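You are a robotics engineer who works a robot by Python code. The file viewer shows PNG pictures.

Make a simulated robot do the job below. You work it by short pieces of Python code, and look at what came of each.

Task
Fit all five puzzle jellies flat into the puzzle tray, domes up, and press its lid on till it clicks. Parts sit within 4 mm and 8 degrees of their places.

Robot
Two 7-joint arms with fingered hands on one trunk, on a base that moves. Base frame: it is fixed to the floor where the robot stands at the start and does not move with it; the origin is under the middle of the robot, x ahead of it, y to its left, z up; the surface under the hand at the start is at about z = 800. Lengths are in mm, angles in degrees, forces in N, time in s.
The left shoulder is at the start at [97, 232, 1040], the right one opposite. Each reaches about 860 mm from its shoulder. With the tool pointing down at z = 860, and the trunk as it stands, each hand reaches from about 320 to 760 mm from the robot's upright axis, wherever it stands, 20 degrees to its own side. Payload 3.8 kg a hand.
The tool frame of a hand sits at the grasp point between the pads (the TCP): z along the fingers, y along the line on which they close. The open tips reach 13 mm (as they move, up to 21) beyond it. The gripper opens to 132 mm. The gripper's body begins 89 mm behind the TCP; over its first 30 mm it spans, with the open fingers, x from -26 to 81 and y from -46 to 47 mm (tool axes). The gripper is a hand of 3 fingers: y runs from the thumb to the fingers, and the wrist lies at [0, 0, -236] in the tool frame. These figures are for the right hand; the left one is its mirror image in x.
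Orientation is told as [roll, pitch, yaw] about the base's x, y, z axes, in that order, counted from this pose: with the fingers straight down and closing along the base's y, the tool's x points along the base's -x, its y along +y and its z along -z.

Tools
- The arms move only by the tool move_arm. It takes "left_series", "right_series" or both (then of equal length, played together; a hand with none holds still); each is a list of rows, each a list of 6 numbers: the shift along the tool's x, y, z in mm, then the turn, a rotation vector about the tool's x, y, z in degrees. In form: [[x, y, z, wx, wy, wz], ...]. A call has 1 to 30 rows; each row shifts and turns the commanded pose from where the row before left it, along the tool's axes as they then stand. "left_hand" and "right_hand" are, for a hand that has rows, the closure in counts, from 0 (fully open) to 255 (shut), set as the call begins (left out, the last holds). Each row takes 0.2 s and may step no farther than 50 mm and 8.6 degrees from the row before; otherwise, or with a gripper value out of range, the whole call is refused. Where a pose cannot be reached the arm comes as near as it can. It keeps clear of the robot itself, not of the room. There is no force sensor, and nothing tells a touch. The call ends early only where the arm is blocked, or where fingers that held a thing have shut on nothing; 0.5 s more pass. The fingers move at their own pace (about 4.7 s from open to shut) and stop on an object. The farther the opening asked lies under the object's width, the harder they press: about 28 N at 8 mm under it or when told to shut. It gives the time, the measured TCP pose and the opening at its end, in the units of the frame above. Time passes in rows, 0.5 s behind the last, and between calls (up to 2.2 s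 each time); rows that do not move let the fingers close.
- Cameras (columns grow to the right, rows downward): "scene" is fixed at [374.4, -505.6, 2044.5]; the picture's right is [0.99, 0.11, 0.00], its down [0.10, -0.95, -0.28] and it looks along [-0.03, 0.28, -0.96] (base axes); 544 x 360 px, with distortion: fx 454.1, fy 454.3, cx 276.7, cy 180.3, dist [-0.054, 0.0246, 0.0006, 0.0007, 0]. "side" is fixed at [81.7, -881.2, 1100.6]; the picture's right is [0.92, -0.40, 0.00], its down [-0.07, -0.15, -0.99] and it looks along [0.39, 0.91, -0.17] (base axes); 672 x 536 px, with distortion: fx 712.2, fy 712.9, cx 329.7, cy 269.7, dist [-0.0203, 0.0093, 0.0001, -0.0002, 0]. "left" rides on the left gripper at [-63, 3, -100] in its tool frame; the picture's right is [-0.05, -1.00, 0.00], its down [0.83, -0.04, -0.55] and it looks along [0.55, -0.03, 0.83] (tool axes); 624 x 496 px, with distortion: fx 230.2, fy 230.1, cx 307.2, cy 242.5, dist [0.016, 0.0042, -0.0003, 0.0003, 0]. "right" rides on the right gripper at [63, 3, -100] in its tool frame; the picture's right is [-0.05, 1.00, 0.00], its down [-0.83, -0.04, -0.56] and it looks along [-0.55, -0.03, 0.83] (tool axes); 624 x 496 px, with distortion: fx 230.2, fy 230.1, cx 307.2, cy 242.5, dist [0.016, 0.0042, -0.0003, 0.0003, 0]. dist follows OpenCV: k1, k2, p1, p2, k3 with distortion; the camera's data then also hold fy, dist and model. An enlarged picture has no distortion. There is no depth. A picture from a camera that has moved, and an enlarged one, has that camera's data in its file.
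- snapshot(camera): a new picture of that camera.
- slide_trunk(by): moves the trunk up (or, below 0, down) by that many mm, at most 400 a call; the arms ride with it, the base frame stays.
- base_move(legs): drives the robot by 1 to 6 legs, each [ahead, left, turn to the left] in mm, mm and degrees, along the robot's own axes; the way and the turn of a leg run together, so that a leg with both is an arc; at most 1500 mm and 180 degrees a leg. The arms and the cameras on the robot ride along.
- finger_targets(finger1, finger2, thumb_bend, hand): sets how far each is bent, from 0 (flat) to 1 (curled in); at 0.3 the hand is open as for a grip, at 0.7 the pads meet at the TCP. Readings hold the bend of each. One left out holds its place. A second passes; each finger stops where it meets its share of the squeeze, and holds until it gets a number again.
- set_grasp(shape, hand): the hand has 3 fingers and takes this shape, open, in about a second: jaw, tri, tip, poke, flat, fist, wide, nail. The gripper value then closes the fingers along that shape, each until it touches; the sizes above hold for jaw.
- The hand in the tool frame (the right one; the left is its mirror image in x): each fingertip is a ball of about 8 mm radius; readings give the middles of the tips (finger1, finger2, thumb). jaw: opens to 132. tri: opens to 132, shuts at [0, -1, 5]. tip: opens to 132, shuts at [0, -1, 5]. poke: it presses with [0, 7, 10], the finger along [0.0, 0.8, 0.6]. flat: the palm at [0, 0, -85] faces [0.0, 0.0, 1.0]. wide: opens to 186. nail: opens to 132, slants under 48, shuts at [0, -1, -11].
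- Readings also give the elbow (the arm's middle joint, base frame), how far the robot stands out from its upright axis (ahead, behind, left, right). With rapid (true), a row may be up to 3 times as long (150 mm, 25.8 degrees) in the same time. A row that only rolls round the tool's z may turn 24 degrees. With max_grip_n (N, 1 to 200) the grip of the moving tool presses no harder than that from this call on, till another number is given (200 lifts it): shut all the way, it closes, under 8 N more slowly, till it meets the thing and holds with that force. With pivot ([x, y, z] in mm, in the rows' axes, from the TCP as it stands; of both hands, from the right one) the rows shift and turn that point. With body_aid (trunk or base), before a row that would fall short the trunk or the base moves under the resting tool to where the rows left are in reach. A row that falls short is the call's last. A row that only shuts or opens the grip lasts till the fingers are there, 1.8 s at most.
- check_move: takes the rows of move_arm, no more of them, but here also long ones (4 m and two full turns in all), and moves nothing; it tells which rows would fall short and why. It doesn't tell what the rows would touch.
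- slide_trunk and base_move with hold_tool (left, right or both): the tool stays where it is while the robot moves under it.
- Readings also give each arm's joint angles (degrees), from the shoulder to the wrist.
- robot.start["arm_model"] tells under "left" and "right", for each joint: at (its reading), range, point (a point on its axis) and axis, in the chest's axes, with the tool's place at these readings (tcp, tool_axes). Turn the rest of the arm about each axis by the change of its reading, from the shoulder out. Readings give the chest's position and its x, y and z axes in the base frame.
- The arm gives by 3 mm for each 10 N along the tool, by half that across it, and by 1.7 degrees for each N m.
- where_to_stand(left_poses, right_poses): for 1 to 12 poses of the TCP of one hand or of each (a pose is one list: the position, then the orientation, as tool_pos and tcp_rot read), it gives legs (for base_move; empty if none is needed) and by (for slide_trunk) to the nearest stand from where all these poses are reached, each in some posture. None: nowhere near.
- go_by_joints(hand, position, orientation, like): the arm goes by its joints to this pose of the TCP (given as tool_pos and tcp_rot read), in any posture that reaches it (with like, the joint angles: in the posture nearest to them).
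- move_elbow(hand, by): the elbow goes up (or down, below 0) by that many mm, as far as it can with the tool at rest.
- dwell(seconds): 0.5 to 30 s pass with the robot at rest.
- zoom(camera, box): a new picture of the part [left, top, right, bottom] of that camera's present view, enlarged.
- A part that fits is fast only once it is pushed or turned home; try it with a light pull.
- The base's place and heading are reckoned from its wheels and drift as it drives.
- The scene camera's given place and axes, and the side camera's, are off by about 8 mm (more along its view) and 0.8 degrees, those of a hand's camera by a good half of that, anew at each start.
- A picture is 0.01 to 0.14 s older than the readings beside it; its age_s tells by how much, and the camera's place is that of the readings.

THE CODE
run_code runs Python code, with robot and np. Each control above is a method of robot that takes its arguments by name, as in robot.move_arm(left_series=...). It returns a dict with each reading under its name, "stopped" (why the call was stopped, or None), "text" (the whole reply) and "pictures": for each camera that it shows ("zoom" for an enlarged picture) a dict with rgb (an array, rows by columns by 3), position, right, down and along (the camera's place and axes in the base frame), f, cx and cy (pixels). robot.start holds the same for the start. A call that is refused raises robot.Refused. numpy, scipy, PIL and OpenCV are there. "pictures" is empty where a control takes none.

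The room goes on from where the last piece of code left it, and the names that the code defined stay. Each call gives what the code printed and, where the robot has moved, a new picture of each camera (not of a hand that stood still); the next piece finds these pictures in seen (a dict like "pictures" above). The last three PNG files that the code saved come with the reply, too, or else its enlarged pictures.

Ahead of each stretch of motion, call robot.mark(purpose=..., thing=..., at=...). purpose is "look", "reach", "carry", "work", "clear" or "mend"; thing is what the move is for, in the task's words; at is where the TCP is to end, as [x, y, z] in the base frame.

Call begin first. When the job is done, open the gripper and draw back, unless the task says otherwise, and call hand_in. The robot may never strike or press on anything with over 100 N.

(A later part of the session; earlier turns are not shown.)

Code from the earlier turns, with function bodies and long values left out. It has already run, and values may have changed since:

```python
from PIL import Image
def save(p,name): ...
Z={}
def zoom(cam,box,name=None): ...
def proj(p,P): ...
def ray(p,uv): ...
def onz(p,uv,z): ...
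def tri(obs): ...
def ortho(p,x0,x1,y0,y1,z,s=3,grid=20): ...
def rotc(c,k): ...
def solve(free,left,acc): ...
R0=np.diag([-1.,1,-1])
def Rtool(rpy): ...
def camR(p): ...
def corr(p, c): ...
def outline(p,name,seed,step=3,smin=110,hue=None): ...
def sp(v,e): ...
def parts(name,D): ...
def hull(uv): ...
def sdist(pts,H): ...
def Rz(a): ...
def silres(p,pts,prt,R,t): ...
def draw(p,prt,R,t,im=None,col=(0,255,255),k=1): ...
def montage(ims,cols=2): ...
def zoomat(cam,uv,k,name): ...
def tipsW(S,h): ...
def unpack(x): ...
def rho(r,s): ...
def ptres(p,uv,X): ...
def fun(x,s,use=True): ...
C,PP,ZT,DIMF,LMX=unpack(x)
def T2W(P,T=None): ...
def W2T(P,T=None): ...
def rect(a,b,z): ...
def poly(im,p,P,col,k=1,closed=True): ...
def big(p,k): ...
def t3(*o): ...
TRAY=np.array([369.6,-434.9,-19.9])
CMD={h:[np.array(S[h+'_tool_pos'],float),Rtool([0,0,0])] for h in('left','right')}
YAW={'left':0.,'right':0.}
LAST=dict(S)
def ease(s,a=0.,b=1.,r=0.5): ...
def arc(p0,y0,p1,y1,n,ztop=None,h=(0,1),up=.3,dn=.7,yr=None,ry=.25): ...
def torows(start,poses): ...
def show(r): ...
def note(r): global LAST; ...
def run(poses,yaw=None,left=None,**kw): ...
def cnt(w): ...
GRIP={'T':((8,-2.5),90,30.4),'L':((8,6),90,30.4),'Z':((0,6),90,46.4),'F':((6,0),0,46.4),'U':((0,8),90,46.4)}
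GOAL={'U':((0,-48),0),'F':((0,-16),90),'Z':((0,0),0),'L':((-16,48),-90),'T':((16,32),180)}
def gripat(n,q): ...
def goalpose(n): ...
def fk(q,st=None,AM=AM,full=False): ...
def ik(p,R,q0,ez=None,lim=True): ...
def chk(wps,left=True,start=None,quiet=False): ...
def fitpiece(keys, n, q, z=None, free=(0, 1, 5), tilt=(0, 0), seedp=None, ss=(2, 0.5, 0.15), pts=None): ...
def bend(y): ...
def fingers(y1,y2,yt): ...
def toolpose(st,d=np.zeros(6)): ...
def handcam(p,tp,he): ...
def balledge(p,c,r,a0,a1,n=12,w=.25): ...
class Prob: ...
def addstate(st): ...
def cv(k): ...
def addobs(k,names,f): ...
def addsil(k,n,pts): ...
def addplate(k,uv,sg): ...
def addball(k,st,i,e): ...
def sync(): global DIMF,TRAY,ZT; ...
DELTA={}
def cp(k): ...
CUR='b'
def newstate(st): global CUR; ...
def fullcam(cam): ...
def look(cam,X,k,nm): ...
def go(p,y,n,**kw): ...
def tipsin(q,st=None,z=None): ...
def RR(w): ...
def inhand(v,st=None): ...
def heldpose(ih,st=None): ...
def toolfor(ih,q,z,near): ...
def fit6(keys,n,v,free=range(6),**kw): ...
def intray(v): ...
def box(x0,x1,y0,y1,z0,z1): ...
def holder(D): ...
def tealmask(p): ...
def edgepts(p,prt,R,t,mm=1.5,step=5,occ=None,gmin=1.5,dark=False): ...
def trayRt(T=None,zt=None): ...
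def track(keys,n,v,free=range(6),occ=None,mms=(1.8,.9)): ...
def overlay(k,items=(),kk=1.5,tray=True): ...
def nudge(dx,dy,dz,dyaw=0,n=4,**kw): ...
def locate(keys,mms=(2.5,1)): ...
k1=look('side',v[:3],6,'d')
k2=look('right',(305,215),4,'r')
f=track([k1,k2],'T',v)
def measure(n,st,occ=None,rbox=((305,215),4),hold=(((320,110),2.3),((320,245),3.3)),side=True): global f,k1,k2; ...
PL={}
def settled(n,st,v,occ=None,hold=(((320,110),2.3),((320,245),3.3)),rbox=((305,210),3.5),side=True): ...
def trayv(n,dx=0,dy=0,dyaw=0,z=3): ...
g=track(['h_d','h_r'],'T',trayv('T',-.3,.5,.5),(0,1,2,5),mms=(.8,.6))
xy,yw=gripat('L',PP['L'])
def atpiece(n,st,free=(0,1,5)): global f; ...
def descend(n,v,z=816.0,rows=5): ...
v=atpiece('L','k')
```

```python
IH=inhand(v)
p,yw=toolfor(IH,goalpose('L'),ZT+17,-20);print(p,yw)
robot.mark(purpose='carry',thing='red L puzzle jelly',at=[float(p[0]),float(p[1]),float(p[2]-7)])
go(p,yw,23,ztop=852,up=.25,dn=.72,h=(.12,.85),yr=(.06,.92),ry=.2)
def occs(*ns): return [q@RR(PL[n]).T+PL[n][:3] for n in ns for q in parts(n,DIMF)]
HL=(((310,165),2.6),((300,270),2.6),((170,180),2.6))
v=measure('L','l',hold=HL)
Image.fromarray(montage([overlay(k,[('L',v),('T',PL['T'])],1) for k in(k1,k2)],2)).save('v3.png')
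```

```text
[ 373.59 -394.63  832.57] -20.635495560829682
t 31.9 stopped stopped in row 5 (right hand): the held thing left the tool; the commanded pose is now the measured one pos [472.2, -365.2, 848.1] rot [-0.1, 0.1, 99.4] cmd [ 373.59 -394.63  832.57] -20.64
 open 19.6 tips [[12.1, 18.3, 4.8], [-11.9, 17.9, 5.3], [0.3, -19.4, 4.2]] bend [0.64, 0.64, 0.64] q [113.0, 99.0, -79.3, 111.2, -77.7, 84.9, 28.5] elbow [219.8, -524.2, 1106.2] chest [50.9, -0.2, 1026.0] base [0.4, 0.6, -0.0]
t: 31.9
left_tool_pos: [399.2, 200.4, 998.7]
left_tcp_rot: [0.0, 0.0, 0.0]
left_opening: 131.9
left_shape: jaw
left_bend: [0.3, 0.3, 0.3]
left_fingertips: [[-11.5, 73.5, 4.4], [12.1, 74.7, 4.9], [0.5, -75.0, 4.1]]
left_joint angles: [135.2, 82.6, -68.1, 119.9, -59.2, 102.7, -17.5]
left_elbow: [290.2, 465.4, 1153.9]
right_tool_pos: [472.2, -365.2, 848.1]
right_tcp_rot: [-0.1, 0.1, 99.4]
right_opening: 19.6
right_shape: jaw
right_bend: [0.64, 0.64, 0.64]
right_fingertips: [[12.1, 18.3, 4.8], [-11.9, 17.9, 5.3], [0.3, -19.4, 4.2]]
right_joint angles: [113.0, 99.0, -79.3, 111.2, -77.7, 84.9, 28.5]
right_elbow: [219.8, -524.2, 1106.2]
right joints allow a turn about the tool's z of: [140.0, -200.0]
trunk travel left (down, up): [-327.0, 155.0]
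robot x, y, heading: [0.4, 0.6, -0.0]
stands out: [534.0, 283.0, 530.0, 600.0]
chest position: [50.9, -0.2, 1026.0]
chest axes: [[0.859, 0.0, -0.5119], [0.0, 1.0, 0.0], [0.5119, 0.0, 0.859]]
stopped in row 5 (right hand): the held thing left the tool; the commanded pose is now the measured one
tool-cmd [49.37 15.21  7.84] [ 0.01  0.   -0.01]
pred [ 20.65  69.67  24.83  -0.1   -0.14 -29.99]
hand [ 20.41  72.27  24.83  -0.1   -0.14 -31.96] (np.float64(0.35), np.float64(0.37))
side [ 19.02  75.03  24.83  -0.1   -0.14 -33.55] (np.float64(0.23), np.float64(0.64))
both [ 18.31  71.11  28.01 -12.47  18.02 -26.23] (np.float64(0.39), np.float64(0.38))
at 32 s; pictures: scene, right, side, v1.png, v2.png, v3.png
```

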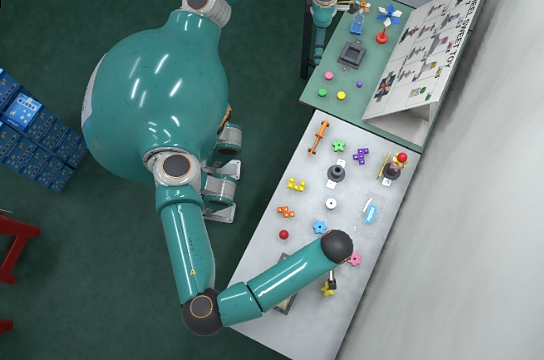

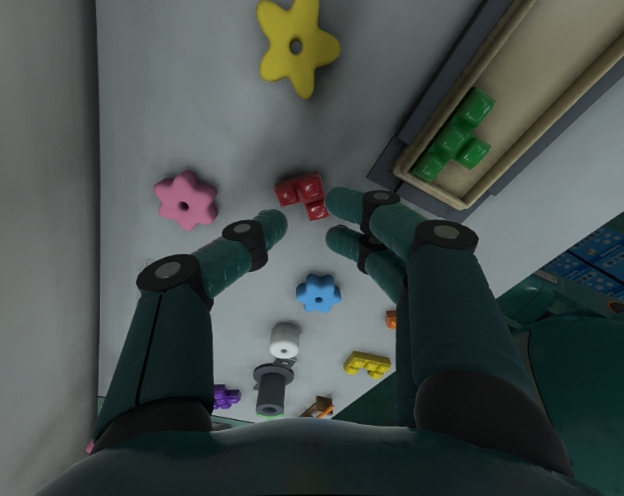

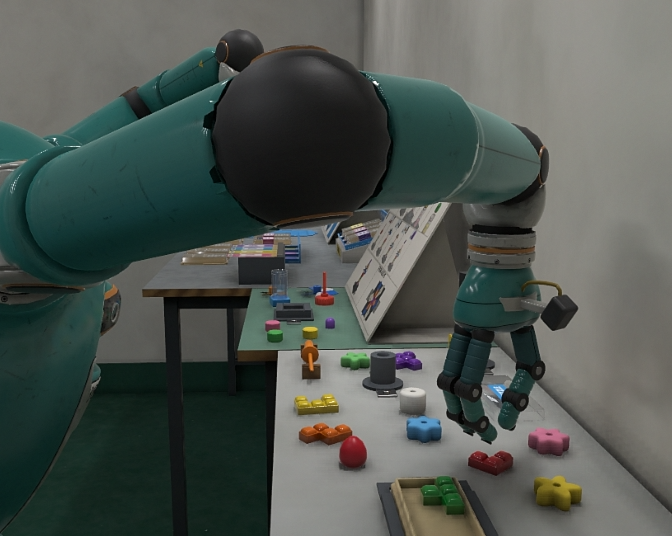

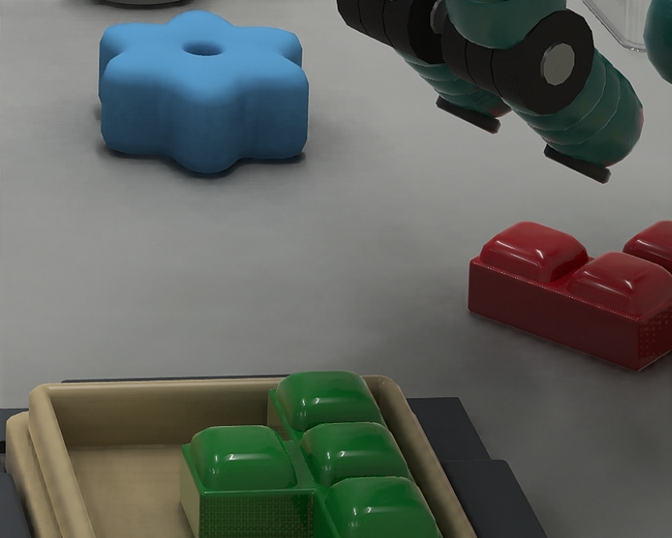

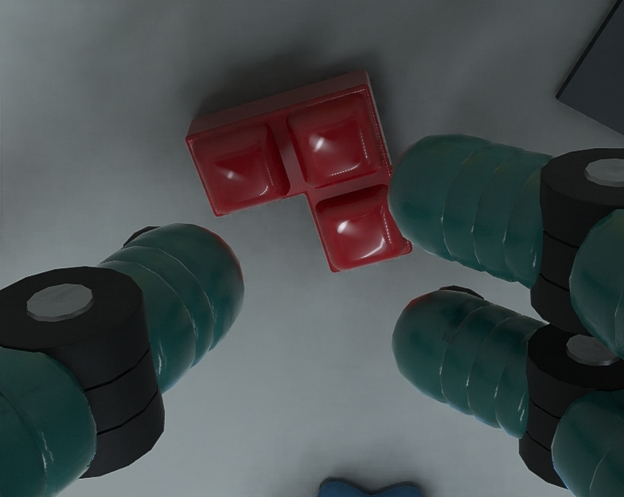

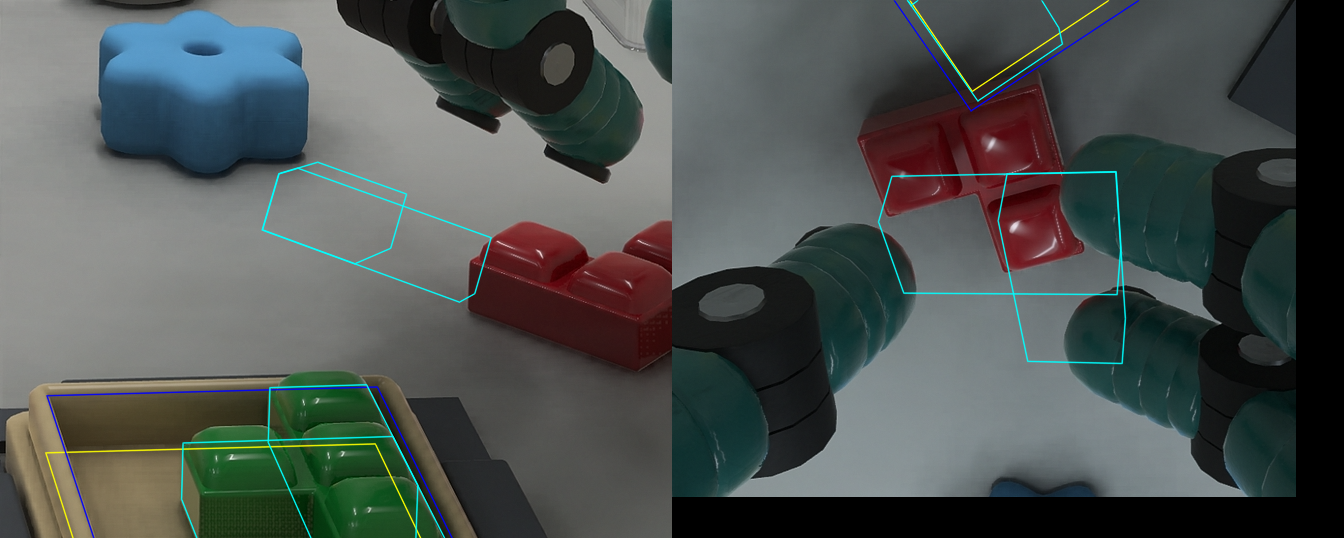

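```python
def resync(r):
    CMD['right']=[np.array(r['right_tool_pos'],float),Rtool(r['right_tcp_rot'])];y=r['right_tcp_rot'][2];YAW['right']=y if y>-70 else y+360
_run=run
def run(poses,yaw=None,left=None,**kw):
    r=_run(poses,yaw,left,**kw)
    if r['stopped']: resync(r); raise RuntimeError(r['stopped'])
    return r
resync(LAST)
v=atpiece('L','m')
print('side',track(['m_d'],'L',v,(0,1,5),mms=(3,1.5,.8)),PP['L'])
for st in 'ijk': print(st,track([st+'_d'],'L',np.r_[PP['L'][:2],ZT,0,0,PP['L'][2]],(0,1,5)))
ks=[look('right',(450,110),2.2,'rh0'),look('right',(420,170),4,'rh1')];locate(ks)
kT=look('side',PL['T'][:3],6,'dT');kT2=look('right',PL['T'][:3]+[0,0,8],4,'rT')
for kk in ([kT],[kT2]): 
    g=track(kk,'T',trayv('T',-.3,.5,.5,3.7),(0,1,5),mms=(.8,.6));print(intray(g[0]),g[1:])
g=track([kT,kT2],'T',trayv('T',-.3,.5,.5,3.7),(0,1,2,5),mms=(.8,.6));print(intray(g[0]),g[1:]);PL['T']=g[0]
Image.fromarray(overlay(kT2,PL.items(),1.4)).save('v3.png')
```

```text
piece (array([ 469.87, -372.24,  800.26,    0.  ,    0.  ,   22.8 ]), np.float64(0.02), np.float64(0.93)) 
tips [[-15.72  -1.95  43.03]
 [ -9.77  21.3   42.49]
 [ 23.68   0.79  43.67]]
side (array([ 469.24, -372.05,  800.26,    0.  ,    0.  ,   23.12]), np.float64(0.06), np.float64(0.96)) [ 469.48 -371.3    21.75]
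i (array([ 469.53, -371.43,  800.26,    0.  ,    0.  ,   21.93]), np.float64(0.05), np.float64(0.95))
j (array([ 469.57, -371.5 ,  800.26,    0.  ,    0.  ,   22.12]), np.float64(0.11), np.float64(0.79))
k (array([ 469.12, -371.8 ,  800.26,    0.  ,    0.  ,   22.64]), np.float64(0.09), np.float64(0.66))
tool-cmd [-0.09  0.08  0.45] [0.04 0.04 0.21]
[15.91 33.26  3.7   0.    0.    0.54] (np.float64(0.07), np.float64(0.88))
[16.16 32.4   3.7   0.    0.    0.2 ] (np.float64(0.15), np.float64(0.61))
[15.86 32.51  4.01  0.    0.    0.43] (np.float64(0.11), np.float64(0.66))
at 32 s; pictures: v2.png, v1.png, v3.png
```

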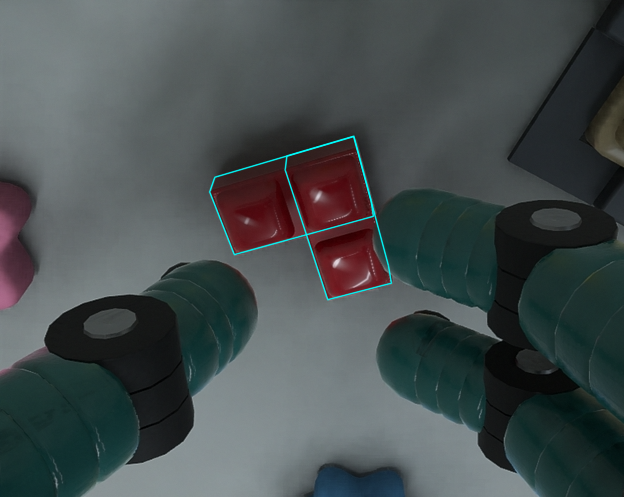

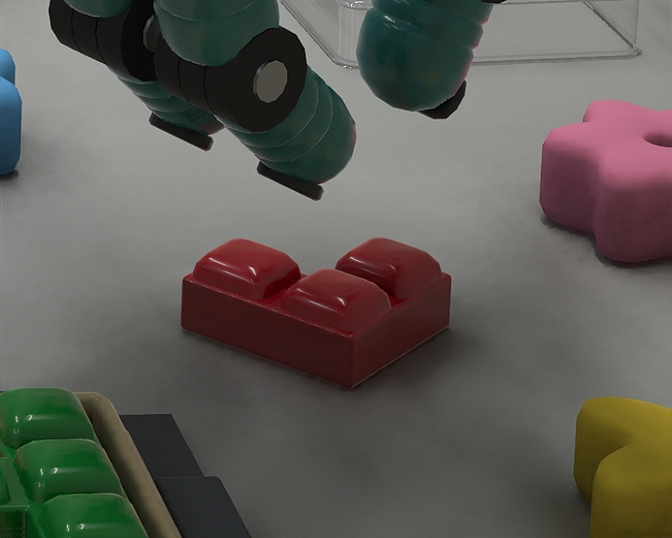

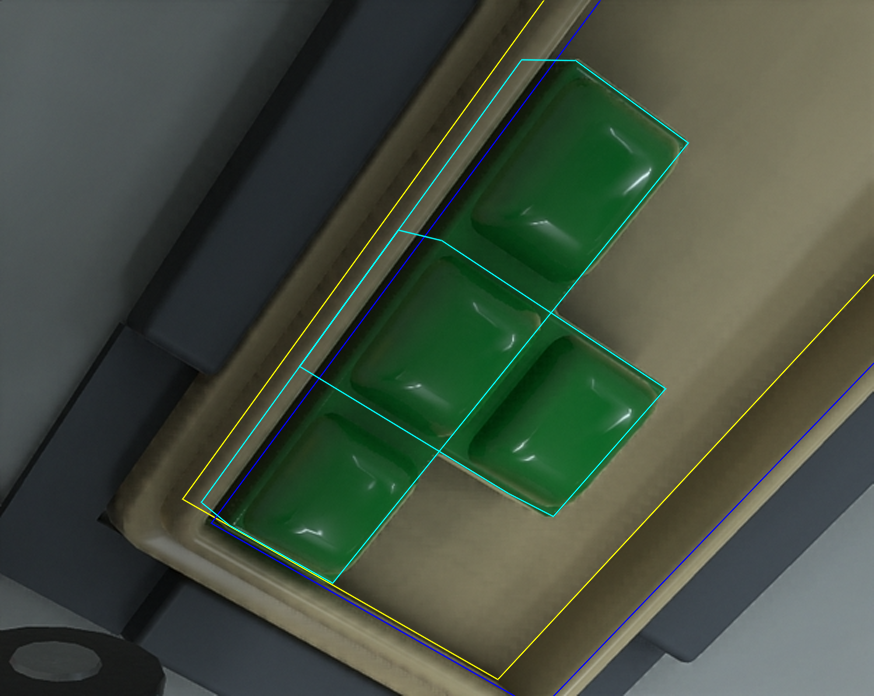

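```python
PP['L']=np.array([469.4,-372.1,23.0]);v=track(['m_r'],'L',np.r_[PP['L'][:2],ZT,0,0,PP['L'][2]],(0,1,5))[0];print(v)
GRIP['L']=((8,5.6),84.8,30.4)
robot.mark(purpose='mend',thing='red L puzzle jelly',at=[474.6,-363.8,815])
fingers(18.2,20.4,19.3)
descend('L',v,814.6,rows=6)
v=atpiece('L','n')
def relheight(n,v):
    g=track([CUR+'_r'],n,v,(0,1,2,5));print('free z',g,'\n',tipsin(g[0],z=g[0][2]))
relheight('L',v)
ks=[look('right',(490,150),2.4,'rh0'),look('right',(430,150),4,'rh1')];locate(ks);print(toolpose(CUR,DELTA[CUR])[0])
```

```text
[ 469.77 -371.98  800.26    0.      0.     23.02]
t 32.9 stopped None pos [472.2, -365.3, 848.2] rot [0.0, 0.0, 99.6] cmd [ 472.2 -365.2  848.1] 99.4
 open 40.6 tips [[11.9, 26.0, 5.9], [-11.5, 27.9, 6.4], [0.2, -29.0, 3.9]] bend [0.59, 0.58, 0.58] q [113.0, 99.0, -79.3, 111.2, -77.7, 84.9, 28.3] elbow [219.8, -524.2, 1106.2] chest [51.1, -0.2, 1026.0] base [0.4, 0.6, -0.0]
t 34.4 stopped None pos [474.8, -363.0, 814.8] rot [0.2, -0.1, 107.5] cmd [ 475.03 -363.78  814.6 ] 107.61
 open 40.7 tips [[11.9, 26.0, 5.9], [-12.4, 28.9, 4.4], [0.2, -29.0, 3.9]] bend [0.59, 0.57, 0.58] q [109.1, 97.5, -80.4, 111.2, -80.2, 80.6, 20.8] elbow [229.4, -524.4, 1093.2] chest [51.0, -0.1, 1026.0] base [0.4, 0.6, -0.0]
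piece (array([ 469.38, -372.45,  800.26,    0.  ,    0.  ,   23.3 ]), np.float64(0.07), np.float64(0.89)) 
tips [[-18.4   -3.1    8.57]
 [-18.85  21.37  10.1 ]
 [ 37.5    3.04  10.49]]
free z (array([ 469.52, -372.71,  800.97,    0.  ,    0.  ,   23.23]), np.float64(0.05), np.float64(0.97)) 
 [[-18.42  -2.82   7.87]
 [-18.9   21.64   9.39]
 [ 37.47   3.38   9.78]]
tool-cmd [0.01 0.69 0.44] [ 0.    0.04 -0.01]
[ 475.05 -363.08  815.04]
at 34 s; pictures: scene, right, side, v2.png, v1.png
```

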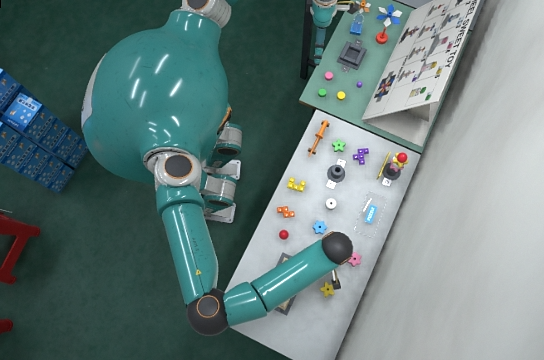

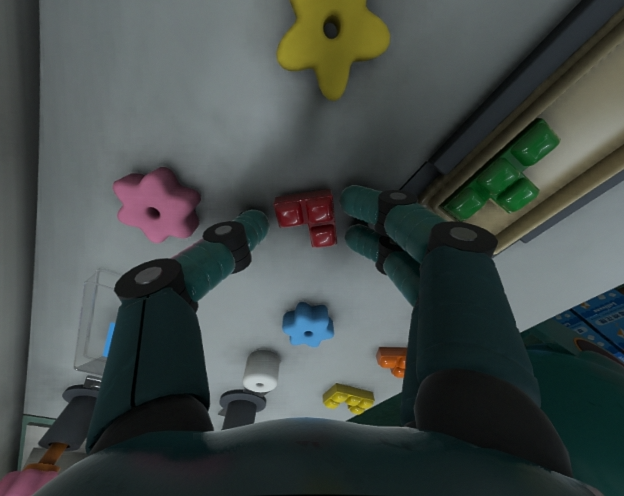

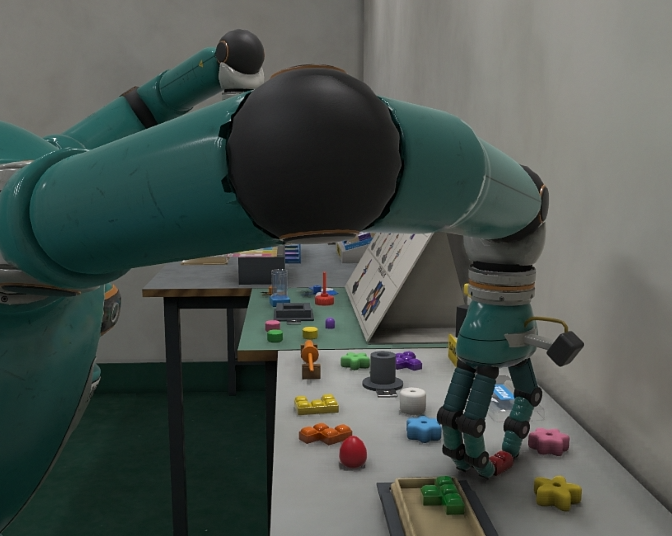

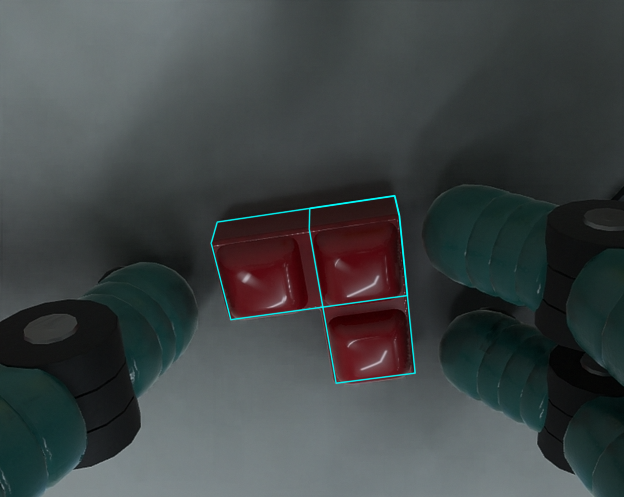

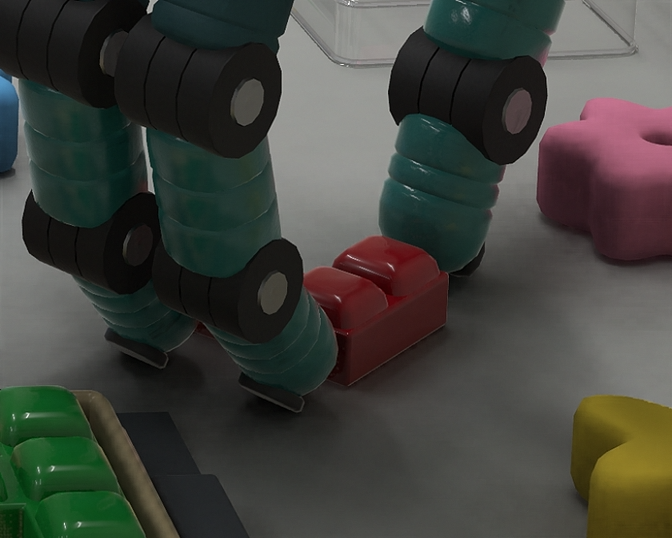

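```python
fingers(10.9,13.1,10.1)
v=atpiece('L','o');relheight('L',v);v0=track([CUR+'_r'],'L',v,(0,1,2,5))[0];IH=inhand(v0)
go(CMD['right'][0]+[0,0,7],YAW['right'],4)
newstate('p');k1=look('side',np.r_[PP['L'][:2],815],6,'d');k2=look('right',(305,205),3.2,'r')
v=heldpose(IH);print(v,track([k2],'L',v));save(Z[k1],'v1.png');save(Z[k2],'v3.png')
```

```text
t 35.6 stopped None pos [474.7, -363.3, 815.2] rot [0.2, -0.1, 107.5] cmd [ 475.03 -363.78  814.6 ] 107.61
 open 29.1 tips [[11.7, 22.2, 6.1], [-11.5, 25.0, 5.5], [-0.3, -19.8, 4.0]] bend [0.61, 0.59, 0.63] q [109.2, 97.5, -80.4, 111.1, -80.2, 80.6, 20.8] elbow [229.4, -524.4, 1093.2] chest [51.0, -0.1, 1026.0] base [0.4, 0.6, -0.0]
piece (array([ 467.73, -373.05,  800.26,    0.  ,    0.  ,   25.19]), np.float64(0.07), np.float64(0.73)) 
tips [[-13.07  -3.07   8.57]
 [-12.76  20.29   9.19]
 [ 30.16   3.24  10.6 ]]
free z (array([ 467.92, -373.18,  800.76,    0.  ,    0.  ,   25.1 ]), np.float64(0.1), np.float64(0.76)) 
 [[-13.18  -2.89   8.07]
 [-12.91  20.48   8.69]
 [ 30.04   3.49  10.1 ]]
t 36.9 stopped None pos [474.4, -363.9, 821.8] rot [0.2, -0.1, 107.5] cmd [ 475.03 -363.78  821.6 ] 107.61
 open 29.6 tips [[11.6, 20.7, 6.7], [-11.9, 24.0, 5.2], [0.0, -21.6, 4.0]] bend [0.62, 0.6, 0.63] q [109.7, 97.8, -79.8, 111.3, -79.6, 81.6, 20.8] elbow [224.1, -525.6, 1097.5] chest [51.0, -0.2, 1026.0] base [0.4, 0.6, -0.0]
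[ 467.77 -373.48  807.56   -0.      0.     25.1 ] (array([ 469.31, -372.88,  806.59,   -0.12,   -0.46,   24.31]), np.float64(0.07), np.float64(0.84))
at 37 s; pictures: scene, right, side, v2.png, v1.png, v3.png
```

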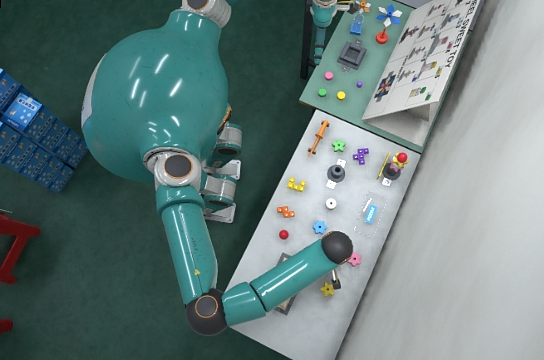

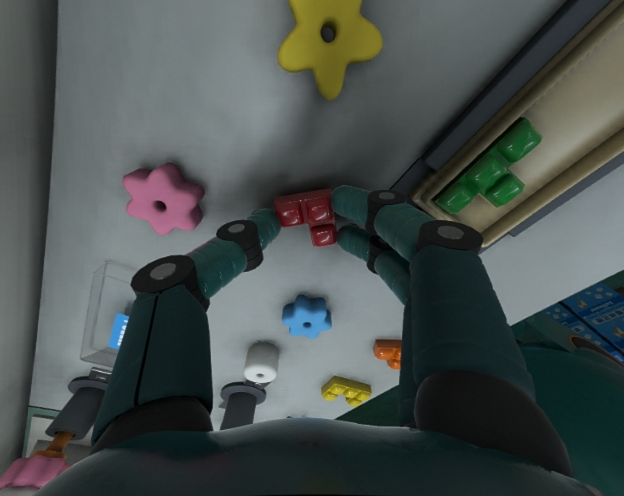

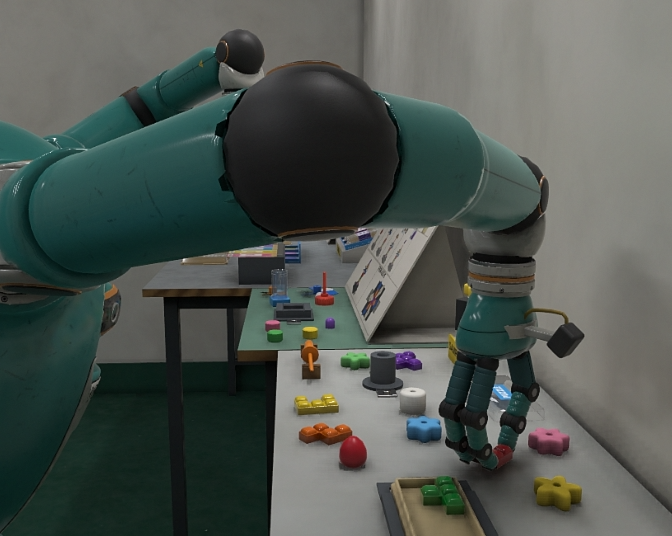

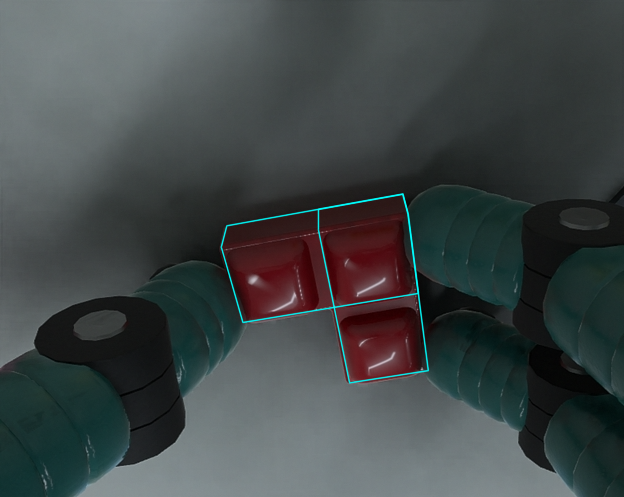

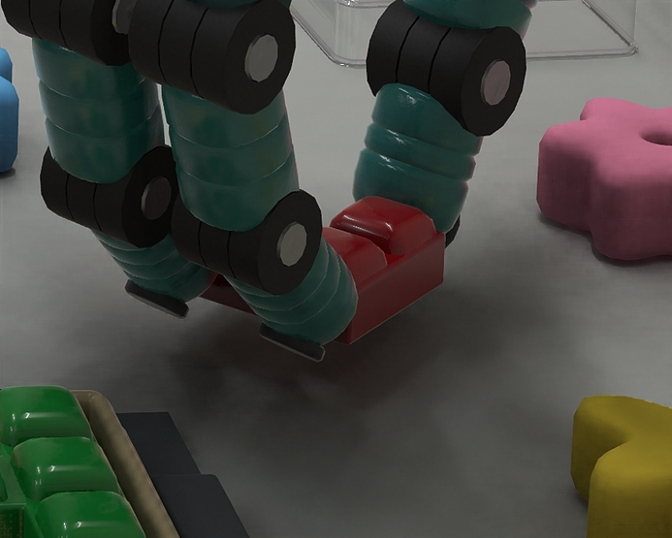

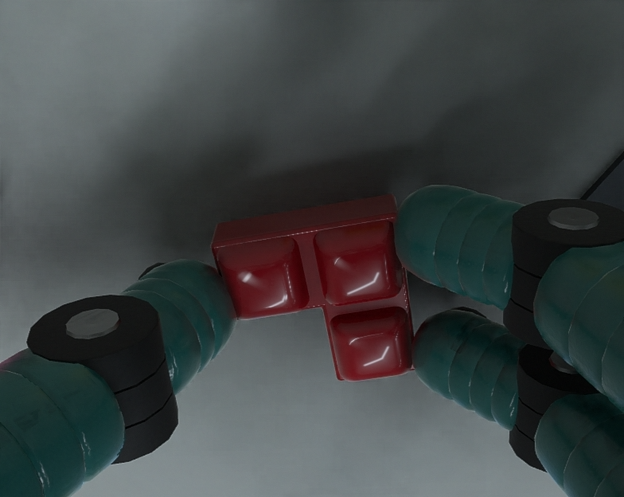

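```python
v=track([k2],'L',v)[0];IH=inhand(v);print(IH)
def goalq(n,dx=0,dy=0,dyaw=0): return trayv(n,dx,dy,dyaw)[[0,1,5]]
p,yw=toolfor(IH,goalq('L',0,.1,.2),ZT+16.5,-20);print(p,yw)
robot.mark(purpose='carry',thing='red L puzzle jelly',at=[float(p[0]),float(p[1]),float(p[2]-6)])
go(p,yw,23,ztop=848,up=.25,dn=.74,h=(.12,.82),yr=(.02,.9),ry=.2)
v=measure('L','q',hold=HL)
Image.fromarray(montage([overlay(k,[('L',v),('T',PL['T'])],1) for k in(k1,k2)],2)).save('v3.png')
```

```text
(array([ 7.  ,  7.86, 15.12]), array([[-0.12, -0.99, -0.01],
       [-0.99,  0.12,  0.01],
       [-0.01,  0.01, -1.  ]]))
[ 373.76 -394.5   831.88] -26.558211731309314
t 41.8 stopped None pos [373.8, -395.7, 831.5] rot [0.0, 0.2, -26.6] cmd [ 373.76 -394.5   831.88] -26.56
 open 29.1 tips [[11.8, 22.1, 6.4], [-12.3, 24.8, 6.7], [0.2, -20.8, 3.9]] bend [0.61, 0.59, 0.63] q [109.9, 117.3, -82.5, 128.8, -77.8, 78.4, 152.7] elbow [119.7, -543.9, 1120.9] chest [50.4, -0.3, 1028.4] base [0.4, 0.6, -0.0]
tool-cmd [-0.93 -0.25 -0.21] [ 0.06 -0.12 -0.18]
pred [-16.76  47.59  16.31  -0.36   0.37  -0.  ]
hand [-16.73  48.5   16.31  -0.36   0.37   0.87] (np.float64(0.09), np.float64(0.69))
side [-16.6   47.68  16.31  -0.36   0.37   0.52] (np.float64(0.06), np.float64(0.76))
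both [-16.54  48.19  15.94  -2.28   0.48   0.02] (np.float64(0.09), np.float64(0.75))
at 42 s; pictures: scene, right, side, v1.png, v2.png, v3.png
```

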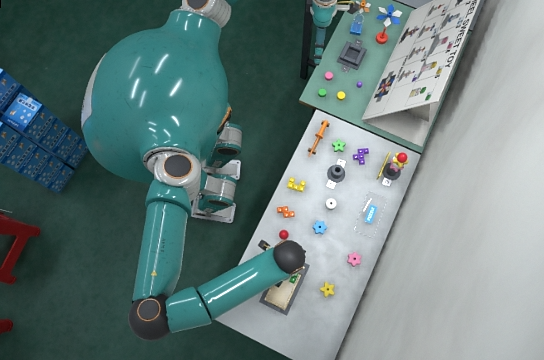

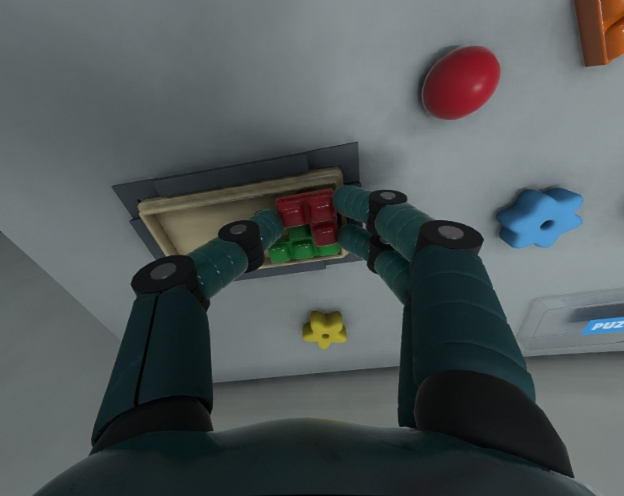

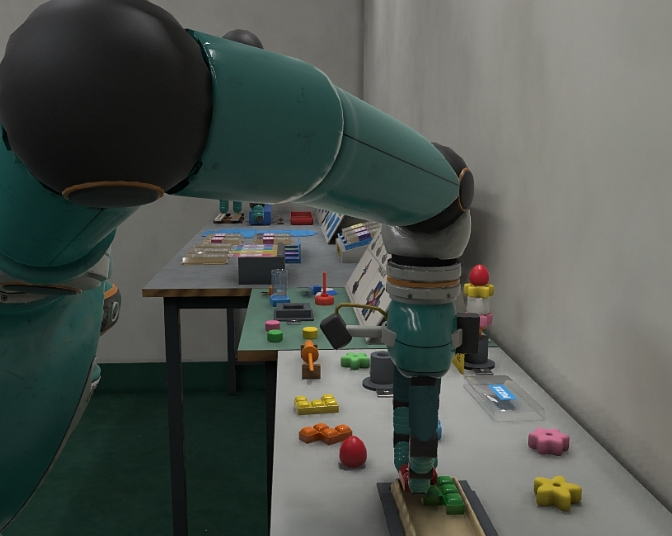

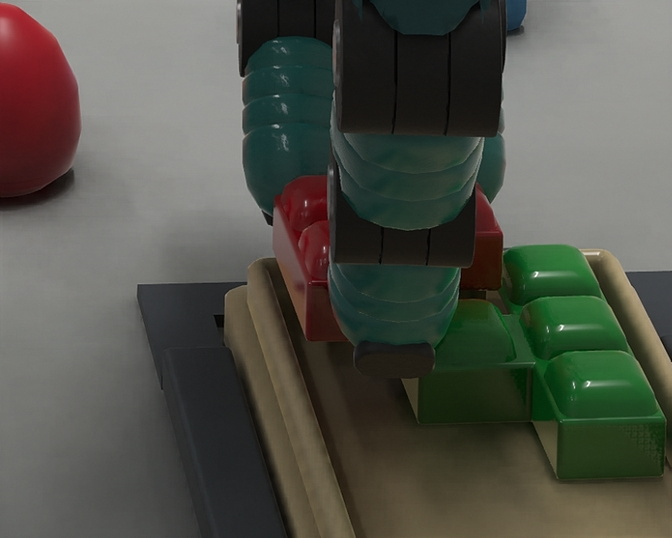

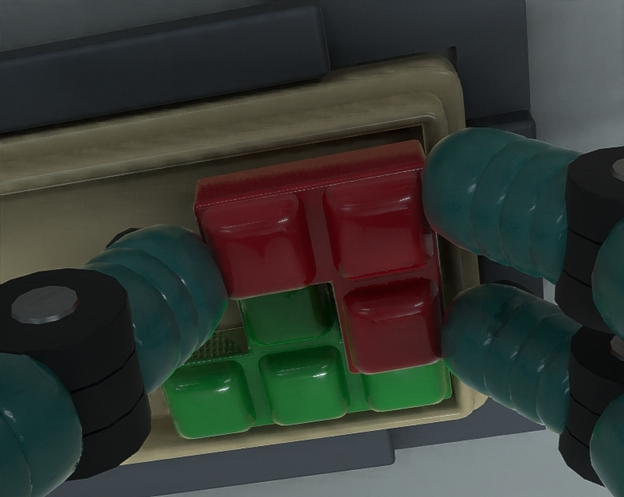

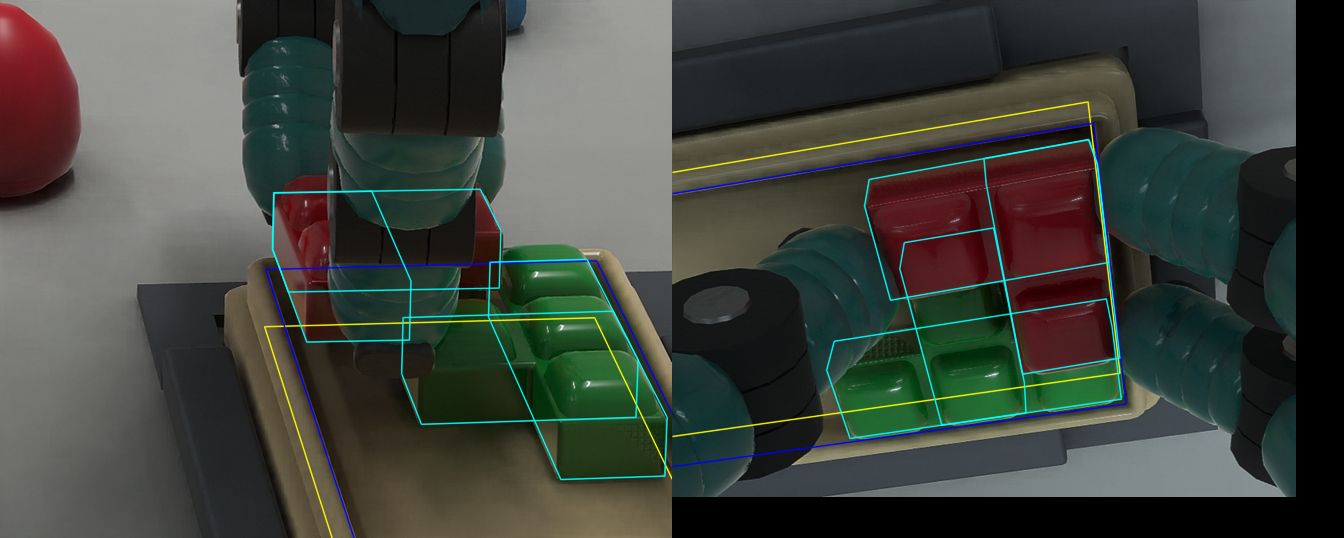

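```python
IH=inhand(v)
nudge(.5,-.2,-5.8)
v=measure('L','r',hold=HL)
Image.fromarray(montage([overlay(k,[('L',v),('T',PL['T'])],1) for k in(k1,k2)],2)).save('v3.png')
```

```text
t 42.8 stopped None pos [372.3, -395.0, 826.5] rot [0.0, 0.2, -26.6] cmd [ 374.17 -394.86  826.08] -26.56
 open 29.1 tips [[11.8, 22.1, 6.4], [-12.3, 24.8, 6.7], [0.2, -20.8, 3.9]] bend [0.61, 0.59, 0.63] q [109.2, 117.2, -82.9, 129.0, -78.4, 77.4, 152.8] elbow [120.6, -542.9, 1120.7] chest [50.4, -0.3, 1028.4] base [0.4, 0.6, -0.0]
tool-cmd [-1.38  0.14 -0.07] [ 0.07 -0.13 -0.18]
pred [-16.59  48.22  10.28  -2.26   0.48   0.03]
hand [-17.37  48.53  10.28  -2.26   0.48   1.08] (np.float64(0.31), np.float64(0.45))
side [-16.43  48.09  10.28  -2.26   0.48  -0.11] (np.float64(0.14), np.float64(0.75))
both [-16.55  48.35  10.37  -1.79   1.14  -0.08] (np.float64(0.25), np.float64(0.5))
at 43 s; pictures: scene, right, side, v1.png, v2.png, v3.png
```

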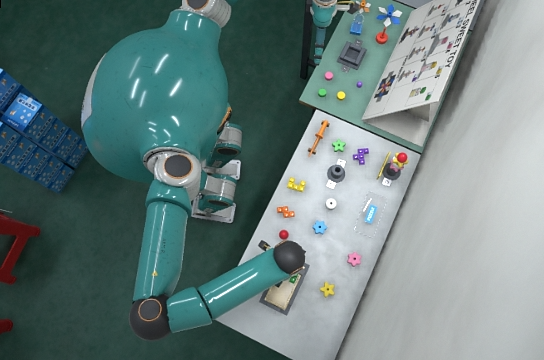

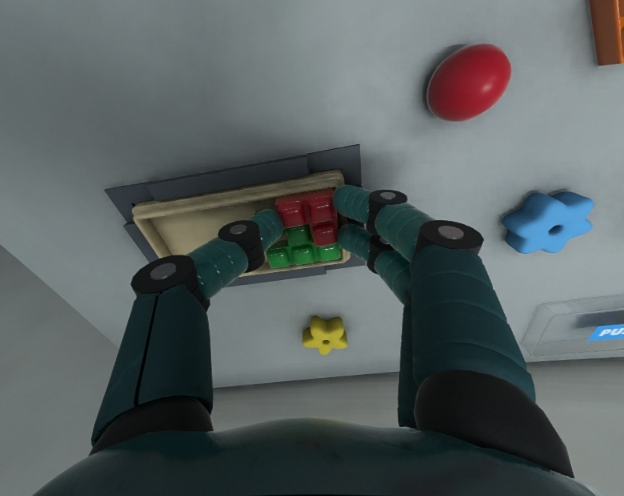

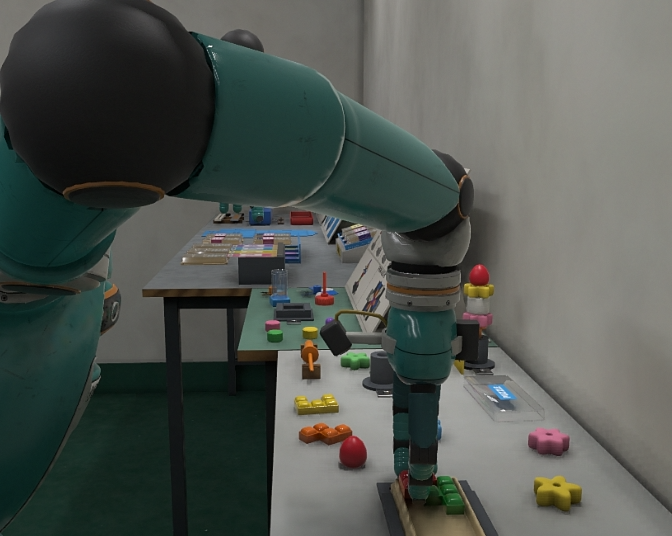

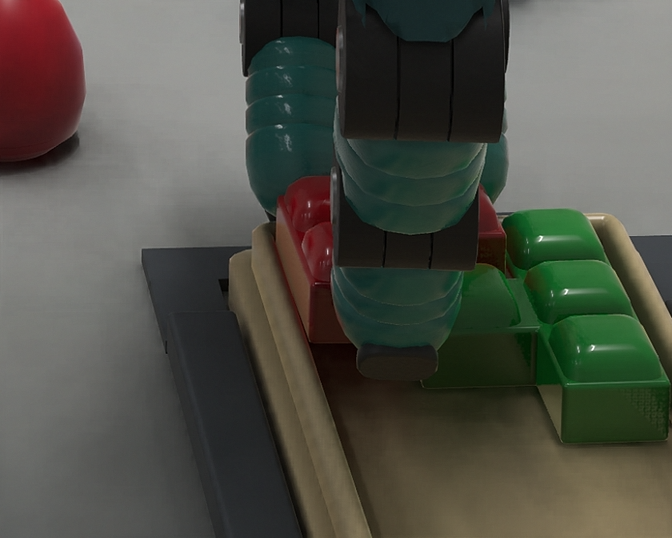

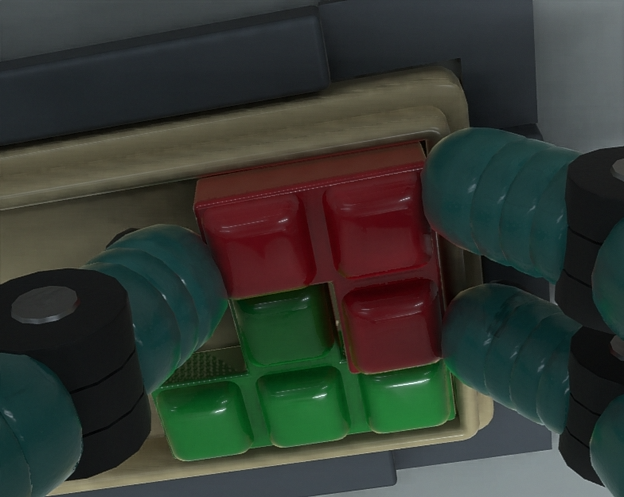

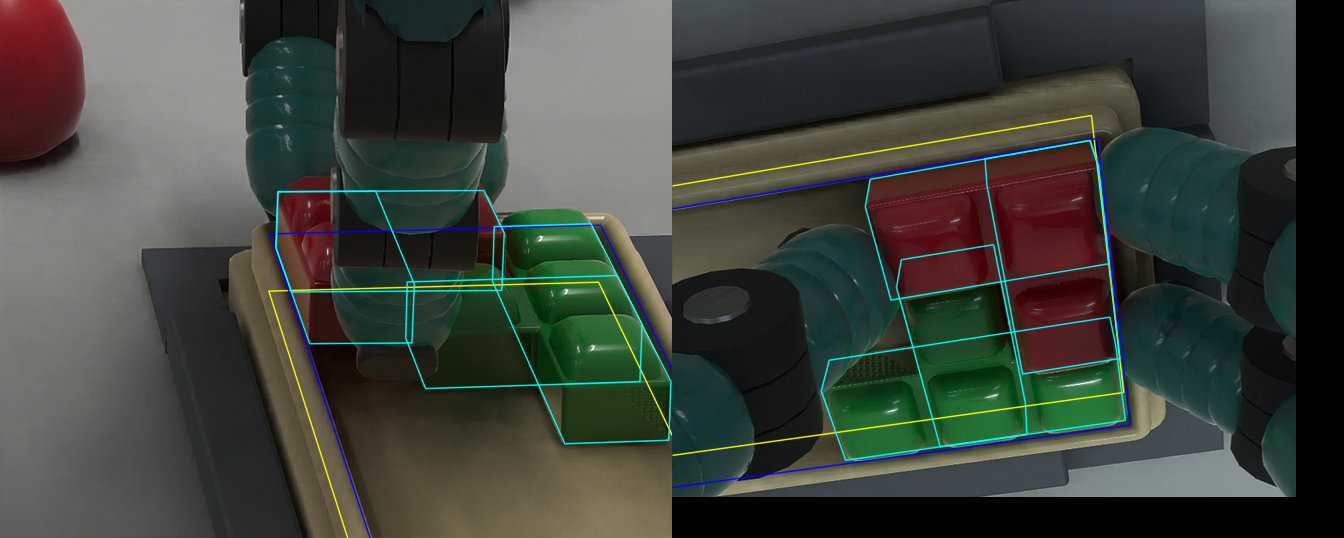

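```python
robot.mark(purpose='clear',thing='red L puzzle jelly',at=[float(a) for a in CMD['right'][0]])
fingers(18.5,21,18)
def settled(n,st,v,occ=None,hold=(((320,110),2.3),((320,245),3.3)),rbox=((305,210),3.5),side=True):
    newstate(st);v=v.copy();v[2]=ZT+3.9;v[3:5]=0
    k1=look('side',v[:3],6,'d');k2=look('right',*rbox,'r');ks=[look('right',a,b,'rh%d'%i) for i,(a,b) in enumerate(hold)]
    locate(ks);kk=[k1,k2] if side else [k2]
    f=track(kk,n,v,(0,1,5),occ=occ,mms=(1,.6));print('flat',intray(f[0]),f[1:]);PL[n]=f[0]
    save(Z[k1],'v1.png');Image.fromarray(overlay(k2,PL.items(),1,False)).save('v2.png');save(Z[k2],'v3.png')
settled('L','s',v)
```

```text
t 43.7 stopped None pos [372.3, -395.1, 826.6] rot [0.0, 0.2, -26.6] cmd [ 374.17 -394.86  826.08] -26.56
 open 41.3 tips [[11.4, 28.5, 4.6], [-11.4, 29.2, 6.0], [0.2, -28.9, 3.5]] bend [0.58, 0.57, 0.59] q [109.3, 117.2, -82.9, 129.0, -78.4, 77.5, 152.8] elbow [120.6, -542.9, 1120.7] chest [50.4, -0.3, 1028.4] base [0.4, 0.6, -0.0]
tool-cmd [-1.46  0.03  0.25] [ 0.02 -0.01 -0.2 ]
flat [-15.47  48.57   3.9    0.     0.    -0.58] (np.float64(0.2), np.float64(0.57))
at 44 s; pictures: scene, right, side, v1.png, v2.png, v3.png
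```

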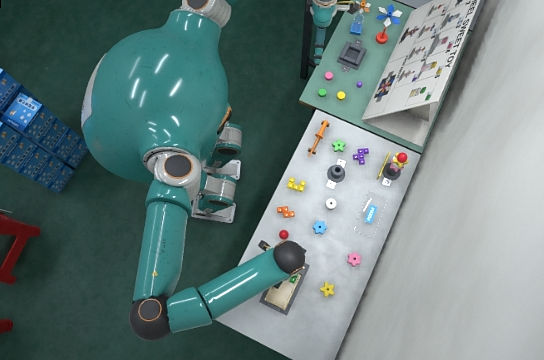

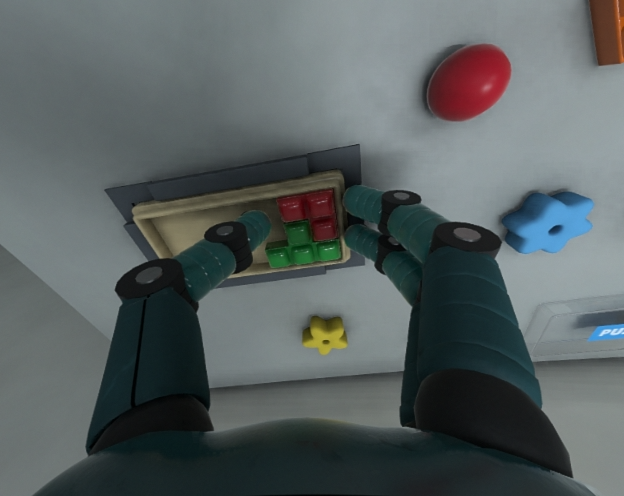

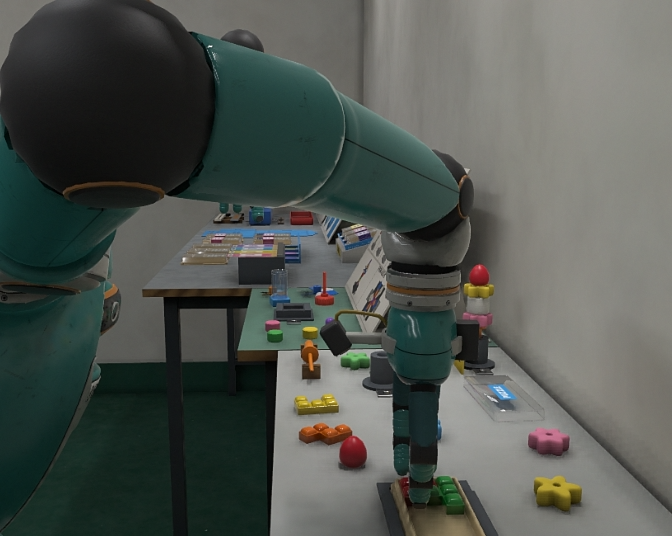

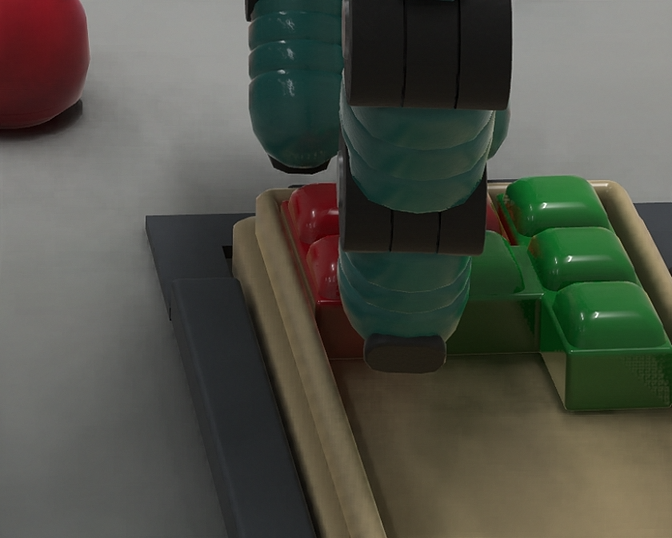

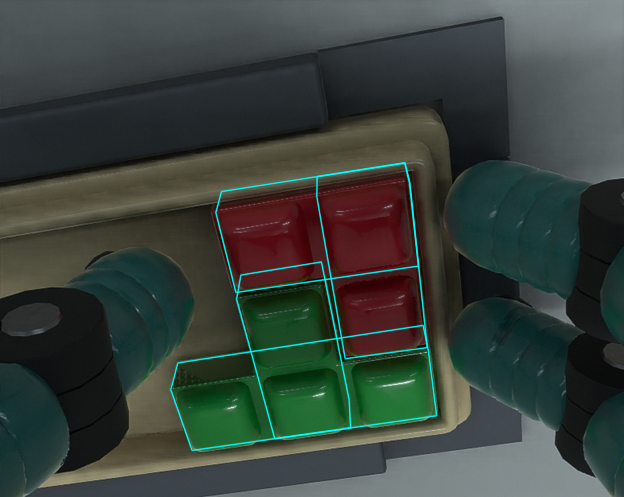

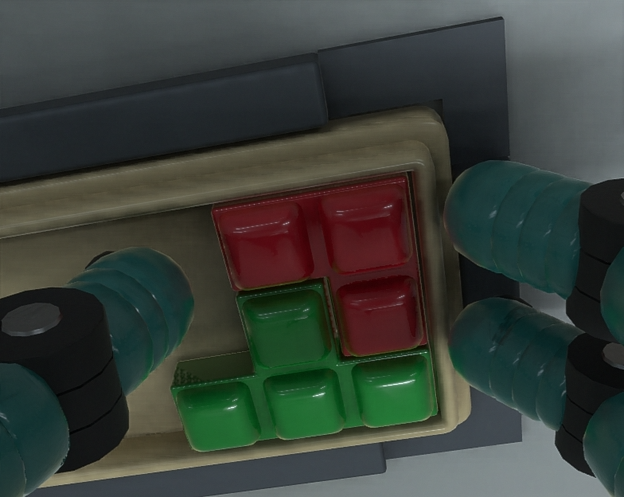

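```python
GRIP['Z']=((4,5.6),85,46.4)
xy,yw=gripat('Z',PP['Z']);print(xy,yw)
r=chk([(CMD['right'][0]+[0,0,35],YAW['right']),(np.r_[xy,862],yw),(np.r_[xy,815],yw)],left=False)
assert 'every row' in r['text']
robot.mark(purpose='reach',thing='orange Z puzzle jelly',at=[float(xy[0]),float(xy[1]),816])
go(np.r_[xy,836],yw,21,ztop=862,up=.28,dn=.72,h=(.12,.88),yr=(.08,.96),ry=.2,right_hand=cnt(47))
fingers(14.2,32.4,23.3)
v=atpiece('Z','t');relheight('Z',v)
kT=look('side',T2W([0,35,10]),6,'dT');save(Z[kT],'v3.png')
```

```text
[ 357.87 -243.04] 97.55006908725008
4 every row is in reach
t 48.2 stopped None pos [357.4, -243.4, 835.3] rot [0.2, -0.1, 97.3] cmd [ 357.87 -243.04  836.  ] 97.55
 open 46.1 tips [[11.2, 31.6, 4.5], [-12.1, 31.8, 5.6], [0.0, -31.8, 4.5]] bend [0.56, 0.56, 0.56] q [113.6, 95.0, -74.2, 140.8, -78.3, 83.1, 64.6] elbow [240.3, -516.0, 1102.5] chest [51.3, 0.2, 1027.0] base [0.4, 0.6, -0.0]
t 49.1 stopped None pos [357.4, -243.5, 835.4] rot [0.1, -0.1, 97.3] cmd [ 357.87 -243.04  836.  ] 97.55
 open 42.3 tips [[11.6, 24.4, 5.3], [-12.1, 40.3, 6.4], [0.0, -31.8, 4.5]] bend [0.6, 0.5, 0.56] q [113.6, 95.0, -74.2, 140.8, -78.3, 83.1, 64.7] elbow [240.3, -516.0, 1102.5] chest [51.4, 0.2, 1027.0] base [0.4, 0.6, -0.0]
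piece (array([ 354.34, -250.29,  800.26,    0.  ,    0.  ,   12.75]), np.float64(0.06), np.float64(0.89)) 
tips [[-20.61  -3.16  30.15]
 [-34.24  21.92  29.08]
 [ 36.42   3.18  30.91]]
free z (array([ 354.33, -250.39,  800.47,    0.  ,    0.  ,   12.79]), np.float64(0.06), np.float64(0.89)) 
 [[-20.58  -3.05  29.94]
 [-34.2   22.03  28.87]
 [ 36.46   3.24  30.7 ]]
at 49 s; pictures: scene, right, side, v2.png, v1.png, v3.png
```

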